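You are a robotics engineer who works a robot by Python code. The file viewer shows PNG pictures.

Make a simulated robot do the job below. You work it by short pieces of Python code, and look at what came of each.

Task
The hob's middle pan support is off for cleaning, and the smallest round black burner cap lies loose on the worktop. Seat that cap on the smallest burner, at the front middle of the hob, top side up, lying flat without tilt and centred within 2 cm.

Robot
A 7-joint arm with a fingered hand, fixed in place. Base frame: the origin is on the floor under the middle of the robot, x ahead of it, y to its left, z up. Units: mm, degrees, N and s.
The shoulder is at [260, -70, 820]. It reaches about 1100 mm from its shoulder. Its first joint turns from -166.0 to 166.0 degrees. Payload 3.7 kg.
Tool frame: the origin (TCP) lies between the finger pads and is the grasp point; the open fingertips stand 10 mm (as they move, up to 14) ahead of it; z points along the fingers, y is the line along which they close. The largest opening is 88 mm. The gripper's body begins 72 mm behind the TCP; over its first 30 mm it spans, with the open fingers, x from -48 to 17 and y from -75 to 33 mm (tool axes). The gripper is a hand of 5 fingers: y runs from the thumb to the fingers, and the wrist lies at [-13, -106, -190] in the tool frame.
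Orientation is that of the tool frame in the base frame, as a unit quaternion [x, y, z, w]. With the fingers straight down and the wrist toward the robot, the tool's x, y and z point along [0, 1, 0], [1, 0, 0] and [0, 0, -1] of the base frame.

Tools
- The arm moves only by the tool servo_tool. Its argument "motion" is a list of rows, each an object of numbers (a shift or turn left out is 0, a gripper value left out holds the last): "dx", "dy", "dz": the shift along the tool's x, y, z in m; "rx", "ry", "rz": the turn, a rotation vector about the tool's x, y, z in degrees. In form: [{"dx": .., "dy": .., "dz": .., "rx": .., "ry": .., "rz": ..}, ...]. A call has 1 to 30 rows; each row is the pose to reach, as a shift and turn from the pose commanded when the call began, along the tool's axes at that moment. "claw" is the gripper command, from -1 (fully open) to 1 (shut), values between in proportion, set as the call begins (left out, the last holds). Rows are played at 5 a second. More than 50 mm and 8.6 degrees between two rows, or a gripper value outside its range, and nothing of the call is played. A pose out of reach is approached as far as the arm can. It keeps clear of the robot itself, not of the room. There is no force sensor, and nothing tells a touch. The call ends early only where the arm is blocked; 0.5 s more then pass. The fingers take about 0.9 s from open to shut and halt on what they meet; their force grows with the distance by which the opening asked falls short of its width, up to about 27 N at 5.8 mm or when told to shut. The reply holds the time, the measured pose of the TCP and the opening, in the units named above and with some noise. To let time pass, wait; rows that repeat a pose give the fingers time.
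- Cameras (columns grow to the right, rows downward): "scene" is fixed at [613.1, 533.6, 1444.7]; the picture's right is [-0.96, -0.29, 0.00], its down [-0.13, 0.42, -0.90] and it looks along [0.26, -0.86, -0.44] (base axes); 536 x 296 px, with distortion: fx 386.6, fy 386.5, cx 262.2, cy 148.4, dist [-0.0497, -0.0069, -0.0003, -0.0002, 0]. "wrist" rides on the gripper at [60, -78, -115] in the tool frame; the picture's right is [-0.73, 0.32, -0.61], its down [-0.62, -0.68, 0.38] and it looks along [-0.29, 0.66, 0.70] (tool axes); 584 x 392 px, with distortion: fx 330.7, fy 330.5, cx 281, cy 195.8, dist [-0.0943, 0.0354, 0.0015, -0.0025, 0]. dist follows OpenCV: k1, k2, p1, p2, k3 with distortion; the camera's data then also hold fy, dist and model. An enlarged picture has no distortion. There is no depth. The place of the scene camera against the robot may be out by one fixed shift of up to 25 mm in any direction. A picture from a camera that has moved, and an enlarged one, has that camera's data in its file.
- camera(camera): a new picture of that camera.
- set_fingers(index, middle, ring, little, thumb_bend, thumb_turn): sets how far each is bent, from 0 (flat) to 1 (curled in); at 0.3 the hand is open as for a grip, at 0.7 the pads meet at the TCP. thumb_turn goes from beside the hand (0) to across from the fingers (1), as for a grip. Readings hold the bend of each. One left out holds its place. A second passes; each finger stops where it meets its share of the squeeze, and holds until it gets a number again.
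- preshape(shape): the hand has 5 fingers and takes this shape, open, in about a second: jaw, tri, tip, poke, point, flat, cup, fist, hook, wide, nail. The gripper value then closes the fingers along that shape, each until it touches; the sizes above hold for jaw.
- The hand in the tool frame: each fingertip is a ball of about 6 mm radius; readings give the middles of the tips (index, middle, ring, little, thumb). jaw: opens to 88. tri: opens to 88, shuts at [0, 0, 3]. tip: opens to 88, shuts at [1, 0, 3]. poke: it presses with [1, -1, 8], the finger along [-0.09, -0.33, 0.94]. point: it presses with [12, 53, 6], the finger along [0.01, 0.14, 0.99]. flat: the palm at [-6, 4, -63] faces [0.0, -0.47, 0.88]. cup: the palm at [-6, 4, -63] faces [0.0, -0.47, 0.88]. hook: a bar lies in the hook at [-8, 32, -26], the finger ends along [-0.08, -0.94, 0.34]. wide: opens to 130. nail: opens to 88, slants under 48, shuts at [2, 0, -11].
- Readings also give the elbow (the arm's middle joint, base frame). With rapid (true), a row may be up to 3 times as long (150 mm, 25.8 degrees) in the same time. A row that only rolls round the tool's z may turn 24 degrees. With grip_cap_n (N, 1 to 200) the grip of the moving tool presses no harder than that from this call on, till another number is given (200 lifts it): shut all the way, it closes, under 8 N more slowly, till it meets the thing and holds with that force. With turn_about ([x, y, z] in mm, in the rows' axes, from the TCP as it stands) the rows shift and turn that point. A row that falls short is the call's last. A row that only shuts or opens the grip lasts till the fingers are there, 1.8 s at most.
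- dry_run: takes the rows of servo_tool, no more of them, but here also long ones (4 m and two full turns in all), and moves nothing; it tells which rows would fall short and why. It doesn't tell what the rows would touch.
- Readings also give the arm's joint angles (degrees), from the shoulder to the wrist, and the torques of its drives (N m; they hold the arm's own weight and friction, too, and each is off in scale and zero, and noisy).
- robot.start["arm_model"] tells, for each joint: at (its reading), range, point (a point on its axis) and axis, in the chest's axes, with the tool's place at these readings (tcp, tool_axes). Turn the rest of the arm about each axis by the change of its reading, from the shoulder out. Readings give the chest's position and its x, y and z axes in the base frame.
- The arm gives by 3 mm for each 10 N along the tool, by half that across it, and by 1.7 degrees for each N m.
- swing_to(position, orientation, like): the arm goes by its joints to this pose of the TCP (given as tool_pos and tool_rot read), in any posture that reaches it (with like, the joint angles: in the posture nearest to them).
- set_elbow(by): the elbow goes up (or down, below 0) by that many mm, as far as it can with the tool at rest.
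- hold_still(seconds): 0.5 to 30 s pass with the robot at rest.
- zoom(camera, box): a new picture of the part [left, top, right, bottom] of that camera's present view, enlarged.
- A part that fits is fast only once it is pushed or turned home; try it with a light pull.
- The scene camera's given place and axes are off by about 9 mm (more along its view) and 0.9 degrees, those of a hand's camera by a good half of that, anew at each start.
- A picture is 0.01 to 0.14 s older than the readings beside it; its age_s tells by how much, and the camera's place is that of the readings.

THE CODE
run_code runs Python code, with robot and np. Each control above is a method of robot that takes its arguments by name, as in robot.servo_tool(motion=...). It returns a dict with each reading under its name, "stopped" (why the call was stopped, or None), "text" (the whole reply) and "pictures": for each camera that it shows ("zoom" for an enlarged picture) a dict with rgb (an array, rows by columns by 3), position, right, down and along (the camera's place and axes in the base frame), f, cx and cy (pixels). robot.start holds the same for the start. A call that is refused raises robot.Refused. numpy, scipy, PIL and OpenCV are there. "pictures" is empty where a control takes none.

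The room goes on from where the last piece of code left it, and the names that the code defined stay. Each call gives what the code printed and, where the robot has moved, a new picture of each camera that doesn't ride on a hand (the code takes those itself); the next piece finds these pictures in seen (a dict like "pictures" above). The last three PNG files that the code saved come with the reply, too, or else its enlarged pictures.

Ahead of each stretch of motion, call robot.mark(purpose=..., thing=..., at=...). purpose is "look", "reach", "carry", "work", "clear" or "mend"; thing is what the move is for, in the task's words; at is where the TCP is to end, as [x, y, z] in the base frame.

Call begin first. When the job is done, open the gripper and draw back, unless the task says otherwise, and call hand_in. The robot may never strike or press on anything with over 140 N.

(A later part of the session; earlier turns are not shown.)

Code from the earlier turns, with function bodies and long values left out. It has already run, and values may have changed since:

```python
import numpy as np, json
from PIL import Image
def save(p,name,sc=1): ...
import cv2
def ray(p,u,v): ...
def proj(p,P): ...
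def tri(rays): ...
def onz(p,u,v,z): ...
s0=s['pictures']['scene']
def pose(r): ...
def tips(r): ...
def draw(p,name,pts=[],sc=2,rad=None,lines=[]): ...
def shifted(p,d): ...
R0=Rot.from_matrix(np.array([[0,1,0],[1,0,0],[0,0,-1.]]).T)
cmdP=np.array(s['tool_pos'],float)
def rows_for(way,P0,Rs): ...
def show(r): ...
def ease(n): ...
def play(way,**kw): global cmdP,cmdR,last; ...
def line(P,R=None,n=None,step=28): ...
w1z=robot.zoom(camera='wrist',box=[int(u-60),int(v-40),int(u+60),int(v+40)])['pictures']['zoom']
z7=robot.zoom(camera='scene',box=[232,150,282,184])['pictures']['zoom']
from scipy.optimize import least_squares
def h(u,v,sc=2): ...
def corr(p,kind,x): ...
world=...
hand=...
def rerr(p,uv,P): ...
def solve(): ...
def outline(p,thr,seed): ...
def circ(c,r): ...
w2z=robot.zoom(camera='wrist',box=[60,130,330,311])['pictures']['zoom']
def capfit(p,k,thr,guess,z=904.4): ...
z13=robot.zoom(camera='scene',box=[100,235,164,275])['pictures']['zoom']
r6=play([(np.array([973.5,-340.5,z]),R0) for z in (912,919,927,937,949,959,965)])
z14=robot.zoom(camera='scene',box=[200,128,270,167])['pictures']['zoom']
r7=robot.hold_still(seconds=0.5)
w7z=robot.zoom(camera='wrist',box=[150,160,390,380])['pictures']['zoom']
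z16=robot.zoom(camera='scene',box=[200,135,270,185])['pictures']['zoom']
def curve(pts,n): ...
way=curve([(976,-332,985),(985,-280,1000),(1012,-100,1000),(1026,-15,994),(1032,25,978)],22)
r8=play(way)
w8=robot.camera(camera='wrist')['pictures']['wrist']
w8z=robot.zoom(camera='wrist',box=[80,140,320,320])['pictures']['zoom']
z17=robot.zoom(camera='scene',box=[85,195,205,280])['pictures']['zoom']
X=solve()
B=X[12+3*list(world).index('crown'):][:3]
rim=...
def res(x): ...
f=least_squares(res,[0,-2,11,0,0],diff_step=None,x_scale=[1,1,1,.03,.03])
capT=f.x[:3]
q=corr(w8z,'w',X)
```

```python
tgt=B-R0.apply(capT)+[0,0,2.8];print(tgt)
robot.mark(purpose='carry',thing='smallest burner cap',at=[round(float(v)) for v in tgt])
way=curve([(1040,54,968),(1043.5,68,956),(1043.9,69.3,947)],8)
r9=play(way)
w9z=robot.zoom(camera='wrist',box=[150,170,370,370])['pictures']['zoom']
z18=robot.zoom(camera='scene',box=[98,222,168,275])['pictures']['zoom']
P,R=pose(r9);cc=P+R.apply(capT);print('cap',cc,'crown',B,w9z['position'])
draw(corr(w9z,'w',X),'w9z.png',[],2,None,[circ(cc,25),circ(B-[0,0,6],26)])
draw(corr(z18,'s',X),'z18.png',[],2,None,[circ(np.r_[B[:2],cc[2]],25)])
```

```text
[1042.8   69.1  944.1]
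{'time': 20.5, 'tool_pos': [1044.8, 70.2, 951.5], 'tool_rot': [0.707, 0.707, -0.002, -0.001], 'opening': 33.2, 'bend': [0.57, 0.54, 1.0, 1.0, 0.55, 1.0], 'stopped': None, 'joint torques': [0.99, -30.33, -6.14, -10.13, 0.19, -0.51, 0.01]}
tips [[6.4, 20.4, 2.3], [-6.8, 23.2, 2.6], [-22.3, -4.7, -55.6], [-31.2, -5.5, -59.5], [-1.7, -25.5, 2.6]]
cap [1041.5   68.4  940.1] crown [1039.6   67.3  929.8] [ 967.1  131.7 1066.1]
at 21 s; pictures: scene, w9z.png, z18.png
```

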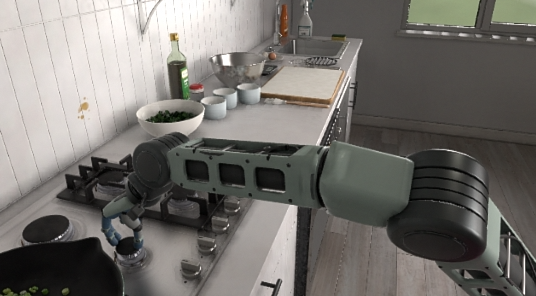

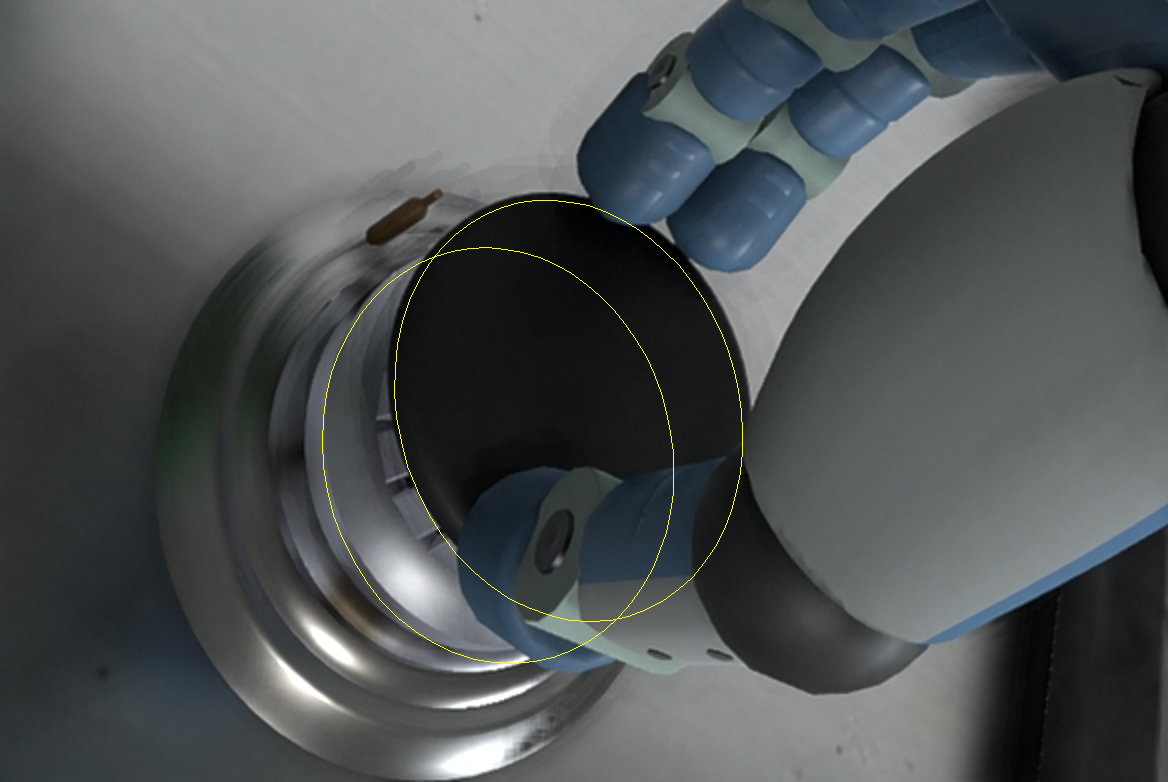

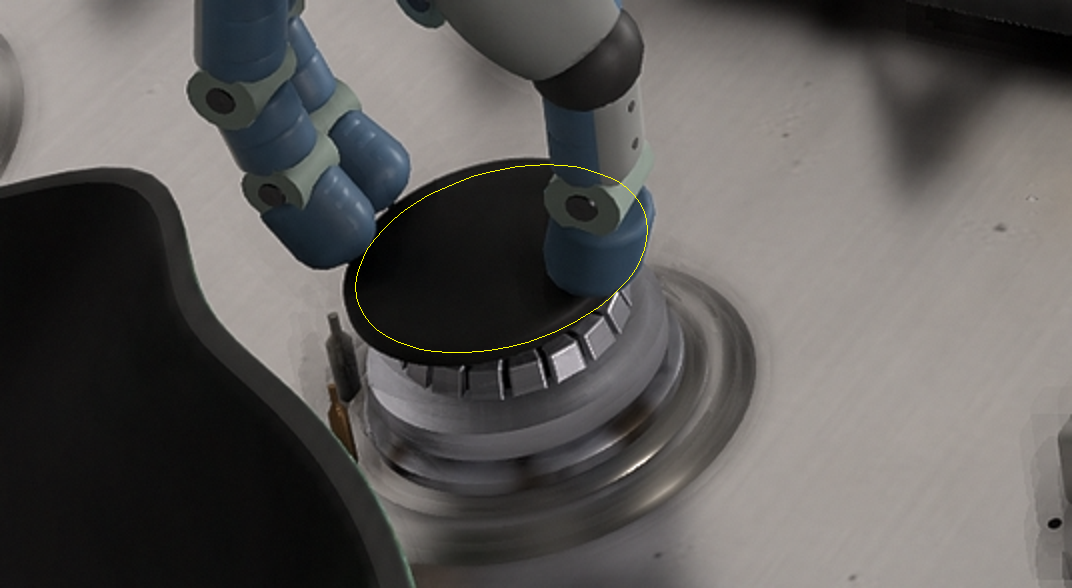

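```python
robot.mark(purpose='carry',thing='smallest burner cap',at=[1043,69,944])
r10=play([(np.array(P),R0) for P in ((1042.6,68.7,944.5),(1042.1,68.4,941),(1042.1,68.4,938.5))])
w10z=robot.zoom(camera='wrist',box=[150,170,370,370])['pictures']['zoom']
z19=robot.zoom(camera='scene',box=[98,222,168,275])['pictures']['zoom']
P,R=pose(r10);cc=P+R.apply(capT);print('cap',cc,'crown',B,w10z['position'])
save(w10z,'w10z.png',2)
draw(corr(z19,'s',X),'z19.png',[],2,None,[circ(B+[0,0,2.8],25)])
```

```text
{'time': 21.4, 'tool_pos': [1042.7, 68.7, 943.2], 'tool_rot': [0.707, 0.707, 0.0, -0.001], 'opening': 33.2, 'bend': [0.57, 0.54, 1.0, 1.0, 0.55, 1.0], 'stopped': None, 'joint torques': [1.23, -28.63, -5.6, -8.67, 0.06, -0.45, -0.07]}
tips [[6.4, 20.4, 2.3], [-6.8, 23.2, 2.6], [-22.3, -4.7, -55.6], [-31.2, -5.5, -59.5], [-1.7, -25.5, 2.6]]
cap [1039.4   66.9  931.8] crown [1039.6   67.3  929.8] [ 965.5  129.7 1058.4]
at 21 s; pictures: scene, w10z.png, z19.png
```

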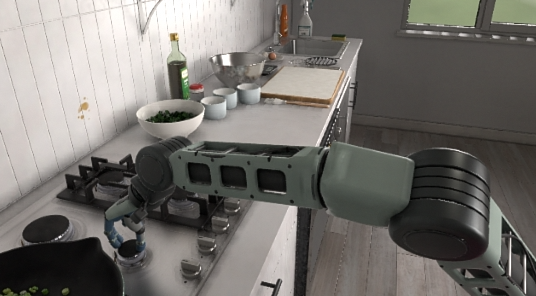

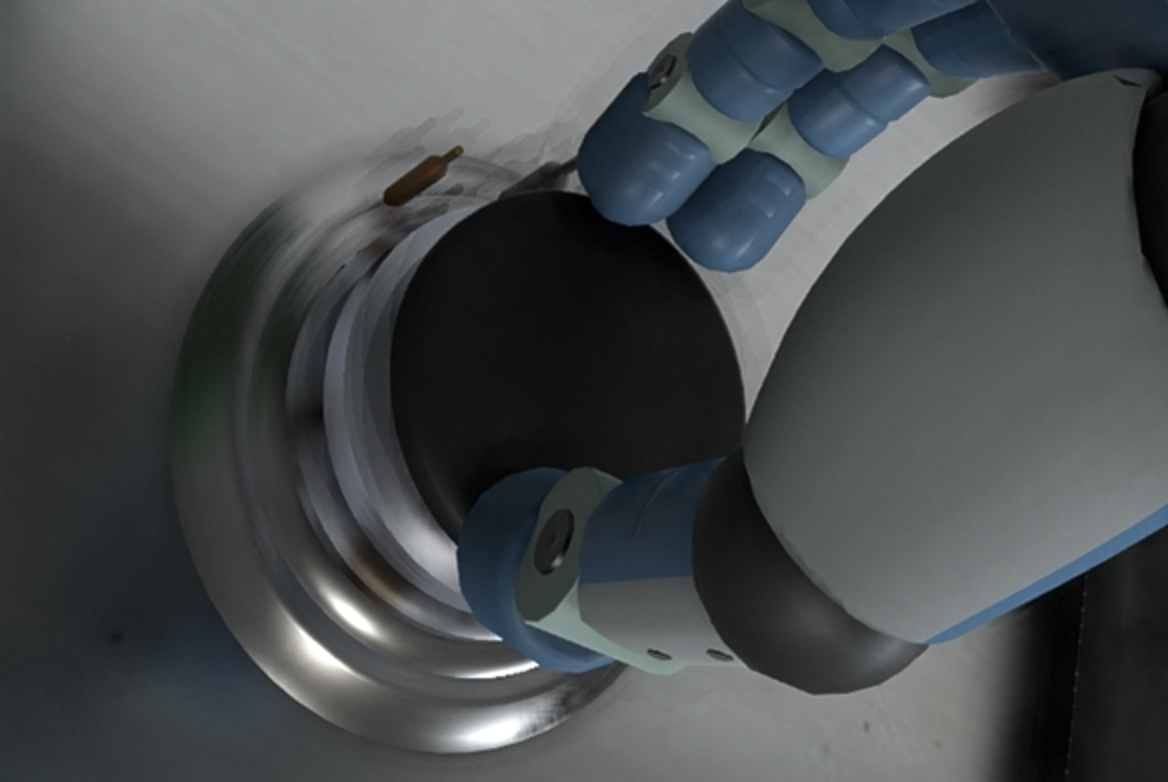

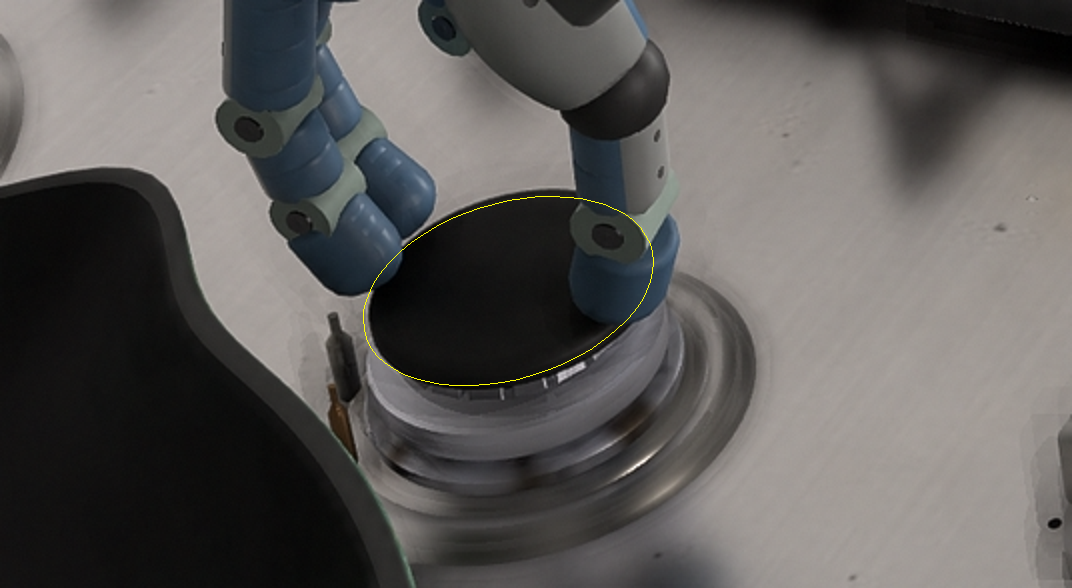

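```python
robot.mark(purpose='clear',thing='smallest burner cap',at=[990,10,1050])
r11=play([(cmdP.copy(),R0)],claw=-0.4)
way=curve([(1042,68,965),(1030,54,1005),(990,10,1046)],9)
r12=play(way,claw=-1)
w11=robot.camera(camera='wrist')['pictures']['wrist']
u,v=proj(corr(w11,'w',X),B)[0]
w11z=robot.zoom(camera='wrist',box=[int(u-66),int(v-44),int(u+66),int(v+44)])['pictures']['zoom']
z20=robot.zoom(camera='scene',box=[100,235,164,275])['pictures']['zoom']
save(w11,'w11.png',2)
draw(corr(w11z,'w',X),'w11z.png',[],2,None,[circ(B+[0,0,2.8],25)])
save(z20,'z20.png',2)
```

```text
{'time': 22.6, 'tool_pos': [1041.8, 67.8, 943.6], 'tool_rot': [0.707, 0.707, -0.002, -0.001], 'opening': 63.0, 'bend': [0.41, 0.42, 0.95, 0.96, 0.41, 0.99], 'stopped': None, 'joint torques': [0.79, -29.79, -5.91, -9.87, 0.14, -0.62, 0.05]}
tips [[7.1, 37.5, 3.1], [-7.0, 37.9, 3.3], [-20.9, -6.4, -46.8], [-29.8, -7.8, -52.1], [-0.6, -38.5, 2.9]]
{'time': 24.8, 'tool_pos': [988.8, 9.9, 1049.1], 'tool_rot': [0.707, 0.707, -0.001, 0.0], 'opening': 81.5, 'bend': [0.31, 0.3, 0.95, 0.96, 0.35, 0.97], 'stopped': None, 'joint torques': [0.21, -23.86, -4.95, -10.26, 0.1, -0.5, 0.09]}
tips [[6.9, 49.0, 2.8], [-6.5, 49.9, 3.5], [-20.9, -6.4, -46.8], [-29.8, -7.8, -52.1], [0.4, -51.8, 1.2]]
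at 25 s; pictures: scene, w11.png, w11z.png, z20.png
```

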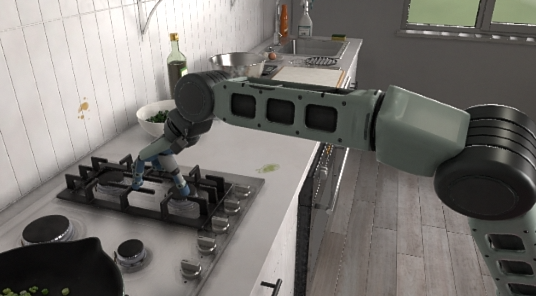

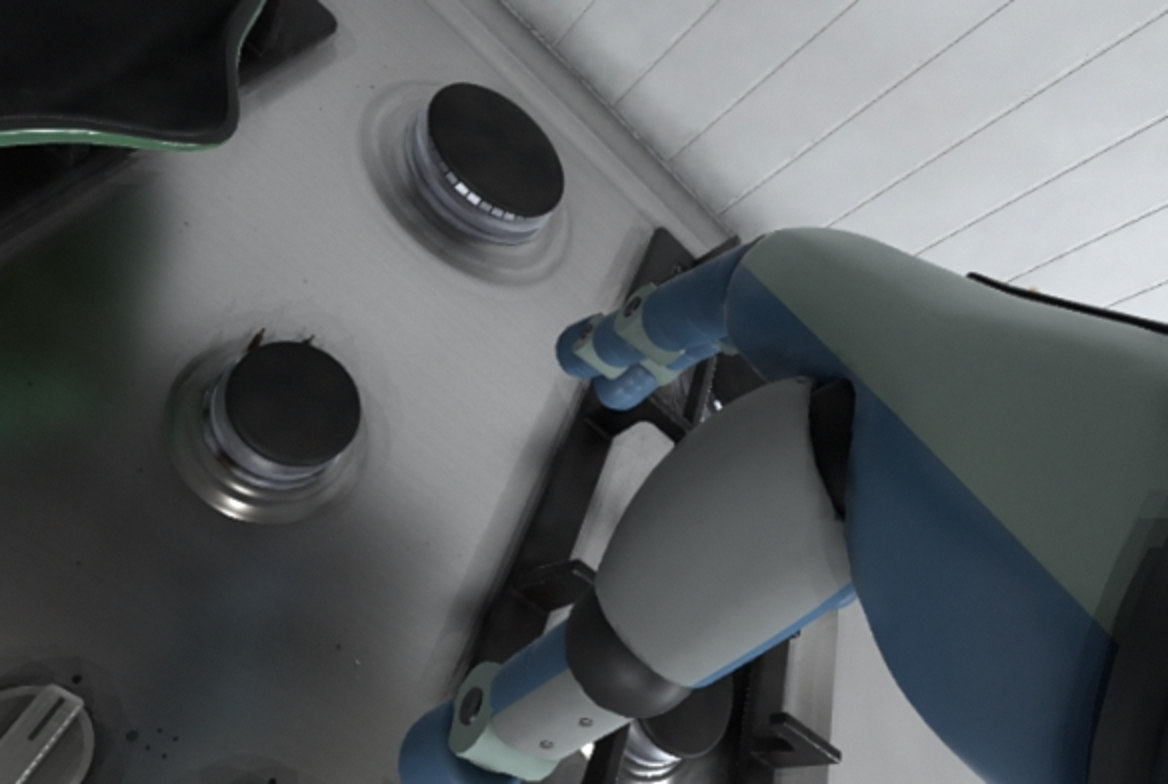

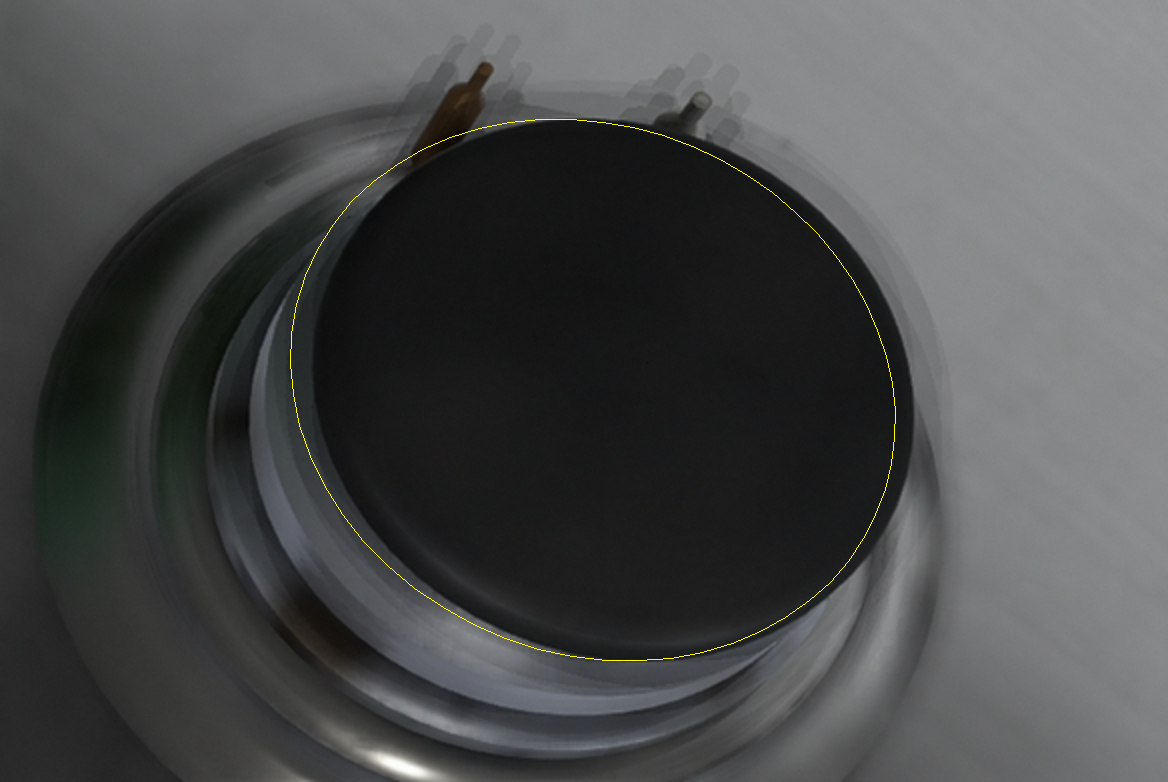

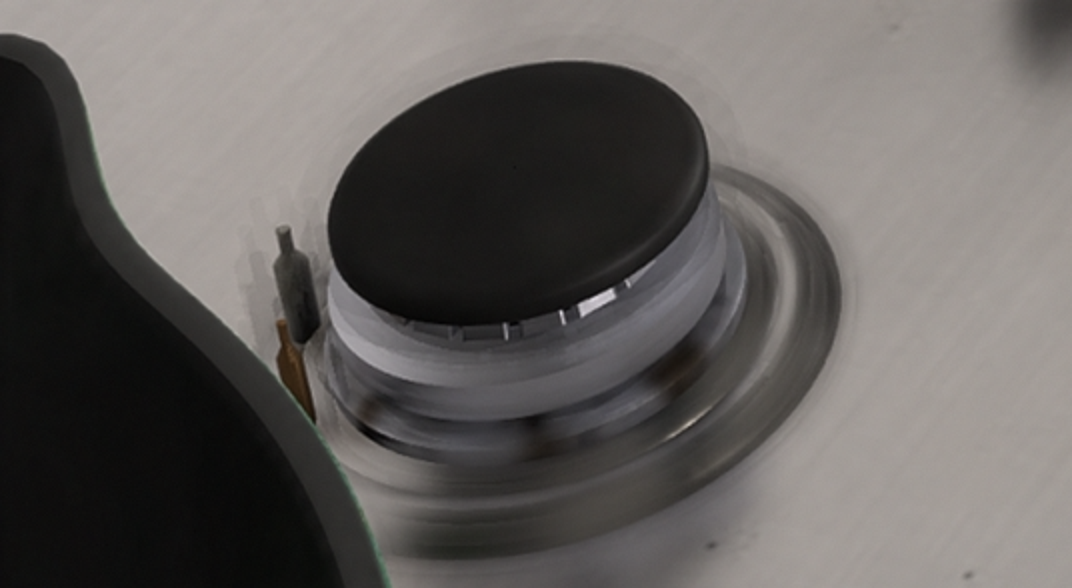

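```python
obs=[]
c=outline(z20,62,(258,95));obs.append((corr(z20,'s',X),c[::12]))
pts=[(313,370),(325,285),(365,215),(560,119),(620,120),(780,168),(870,260),(914,400),(895,510),(830,595),(640,659),(520,635),(400,555),(335,460)]
obs.append((corr(w11z,'w',X),np.array([h(*p) for p in pts])))
def res2(x):
    n=np.array([x[3],x[4],1.]);n/=np.linalg.norm(n)
    a=np.cross([0,1,0],n);a/=np.linalg.norm(a);b=np.cross(n,a)
    t=np.linspace(0,2*np.pi,2000)
    W=x[:3]+x[5]*(np.outer(np.cos(t),a)+np.outer(np.sin(t),b))
    return np.array([np.linalg.norm(np.cross(W-o,d),axis=1).min()-2.3 for q,cs in obs for o,d in (ray(q,*uv) for uv in cs)])
f=least_squares(res2,[*(B+[0,0,2.8]),0,0,22.3],x_scale=[1,1,1,.03,.03,1],loss='soft_l1',f_scale=.3)
print('offset from crown',f.x[:3]-B,'tilt deg',np.degrees(f.x[3:5]),'r',f.x[5]+2.3,'rms',f.fun.std())
s1=robot.camera(camera='scene')['pictures']['scene']
Image.fromarray(np.vstack([s0['rgb'],s1['rgb']]).astype(np.uint8)).resize((1072,1184),Image.BICUBIC).save('cmp.png')
```

```text
offset from crown [ 1.2 -1.4  1.1] tilt deg [-1.   3.1] r 24.82642693470822 rms 0.8787928705498801
at 27 s; pictures: cmp.png
```

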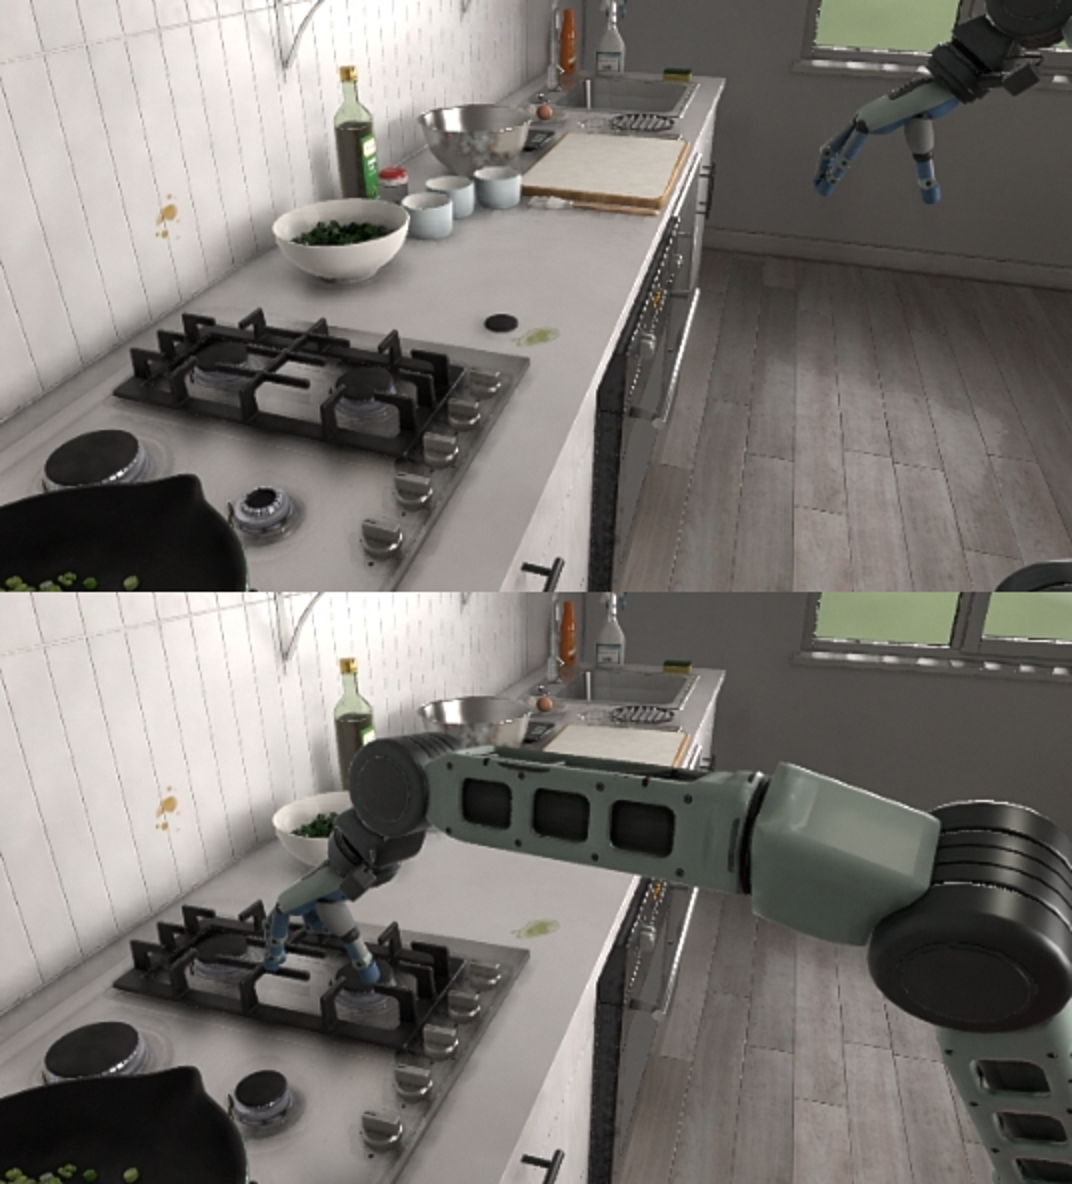

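```python
from scipy.ndimage import map_coordinates, gaussian_filter
def edges(p,c0,rmax,skip=[],n=120):
    g=gaussian_filter(np.asarray(p['rgb']).astype(float).mean(2),.6);out=[]
    e=c0  # ellipse guess ((cx,cy),(w,h),ang)
    (cx,cy),(w,hh),ang=e;A=np.radians(ang);Rm=np.array([[np.cos(A),-np.sin(A)],[np.sin(A),np.cos(A)]])
    for t in np.linspace(0,2*np.pi,n,endpoint=False):
        P=Rm@[w/2*np.cos(t),hh/2*np.sin(t)]+[cx,cy];N=Rm@[np.cos(t)/w,np.sin(t)/hh];N/=np.linalg.norm(N)
        ss=np.arange(-rmax,rmax,.1);v=map_coordinates(g,[P[1]+ss*N[1],P[0]+ss*N[0]],order=3)
        d=np.gradient(v);i=d.argmax()
        if v[min(i+20,len(v)-1)]-v[max(i-20,0)]>14: out.append(P+ss[i]*N)
    return np.array(out)
def ell(p,thr,seed): return cv2.fitEllipse(outline(p,thr,seed).astype(np.float32))
def dist(q,cs,c,tx,ty,Rr,t,rho):
    n=np.array([tx,ty,1.]);n/=np.linalg.norm(n)
    a=np.cross([0,1,0],n);a/=np.linalg.norm(a);b=np.cross(n,a)
    tt=np.linspace(0,2*np.pi,720);ring=(Rr-rho)*(np.outer(np.cos(tt),a)+np.outer(np.sin(tt),b))
    W=np.vstack([c+ring+n*(t/2-rho),c+ring-n*(t/2-rho)])
    uv=proj(q,W);hull=cv2.convexHull(uv.astype(np.float32))
    k=((c-q['position'])@q['along'])/q['f']
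    return np.array([-cv2.pointPolygonTest(hull,(float(u),float(v)),True)*k-rho for u,v in cs])
def fit(items,free_shape,shape=None):
    def un(x):
        sh=x[:3] if free_shape else shape; tl=(0,0) if free_shape else x[:2]; o=3 if free_shape else 2
        return sh,tl,o
    def rs(x):
        sh,tl,o=un(x)
        return np.concatenate([dist(q,cs,np.r_[c[:2]+x[o+2*i:o+2+2*i],c[2]],*tl,*sh) for i,(q,cs,c) in enumerate(items)])
    x0=np.r_[[25,5.5,1.5] if free_shape else [0,0],np.zeros(2*len(items))]
    def jac(x):
        st=np.full(len(x),.05)
        if not free_shape: st[:2]=.002
        return np.array([(rs(x+st[i]*np.eye(len(x))[i])-rs(x-st[i]*np.eye(len(x))[i]))/(2*st[i]) for i in range(len(x))]).T
    f=least_squares(rs,x0,jac=jac,loss='cauchy',f_scale=.1,x_scale='jac');return f
ref=[(corr(z7,'s',X),edges(z7,ell(z7,75,(213,100)),4),np.array([949.,-388,903.3])),
     (corr(w1z,'w',X),edges(w1z,ell(w1z,70,(342,192)),4),np.array([949.,-388,903.3])),
     (corr(w2z,'w',X),edges(w2z,ell(w2z,70,(273,128)),4),np.array([971.,-339,903.3]))]
f0=fit(ref,True);shape=f0.x[:3];print('shape',shape.round(2).tolist(),'med',np.median(abs(f0.fun)))
eS=cv2.fitEllipse(np.array([h(*p) for p in [(329,222),(360,155),(440,93),(570,61),(660,78),(708,155),(680,228),(600,290),(480,323),(380,308),(340,268)]],np.float32))
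eW=cv2.fitEllipse(np.array([h(*p) for p in pts],np.float32))
z21=robot.zoom(camera='scene',box=[100,235,164,275])['pictures']['zoom']
its=[(corr(z21,'s',X),edges(z21,eS,3),B+[0,0,2.5]),(corr(w11z,'w',X),edges(w11z,eW,3),B+[0,0,2.5])]
for nm,it in (('scene',its[:1]),('wrist',its[1:]),('both',its)):
    f1=fit(it,False,shape);print(nm,'tilt',np.degrees(f1.x[:2]),'offset',f1.x[2:],'med',round(np.median(abs(f1.fun)),3),len(f1.fun))
```

```text
shape [24.87, 5.21, 1.86] med 0.03250722450966004
scene tilt [0.3 0.2] offset [ 0.1 -0.9] med 0.042 120
wrist tilt [0.2 0.9] offset [ 1.  -1.1] med 0.031 115
both tilt [0.3 0.3] offset [ 0.1 -0.9  1.  -1.1] med 0.045 235
at 29 s; pictures: 068_zoom.png
```

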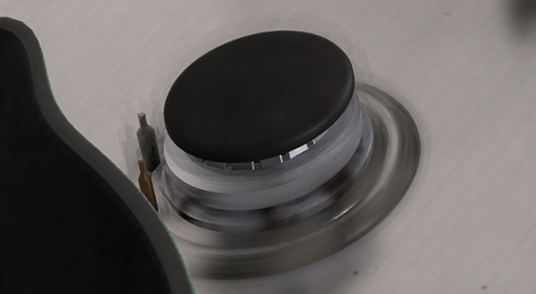

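Request:
hand_in()

```text
Handed in.
```

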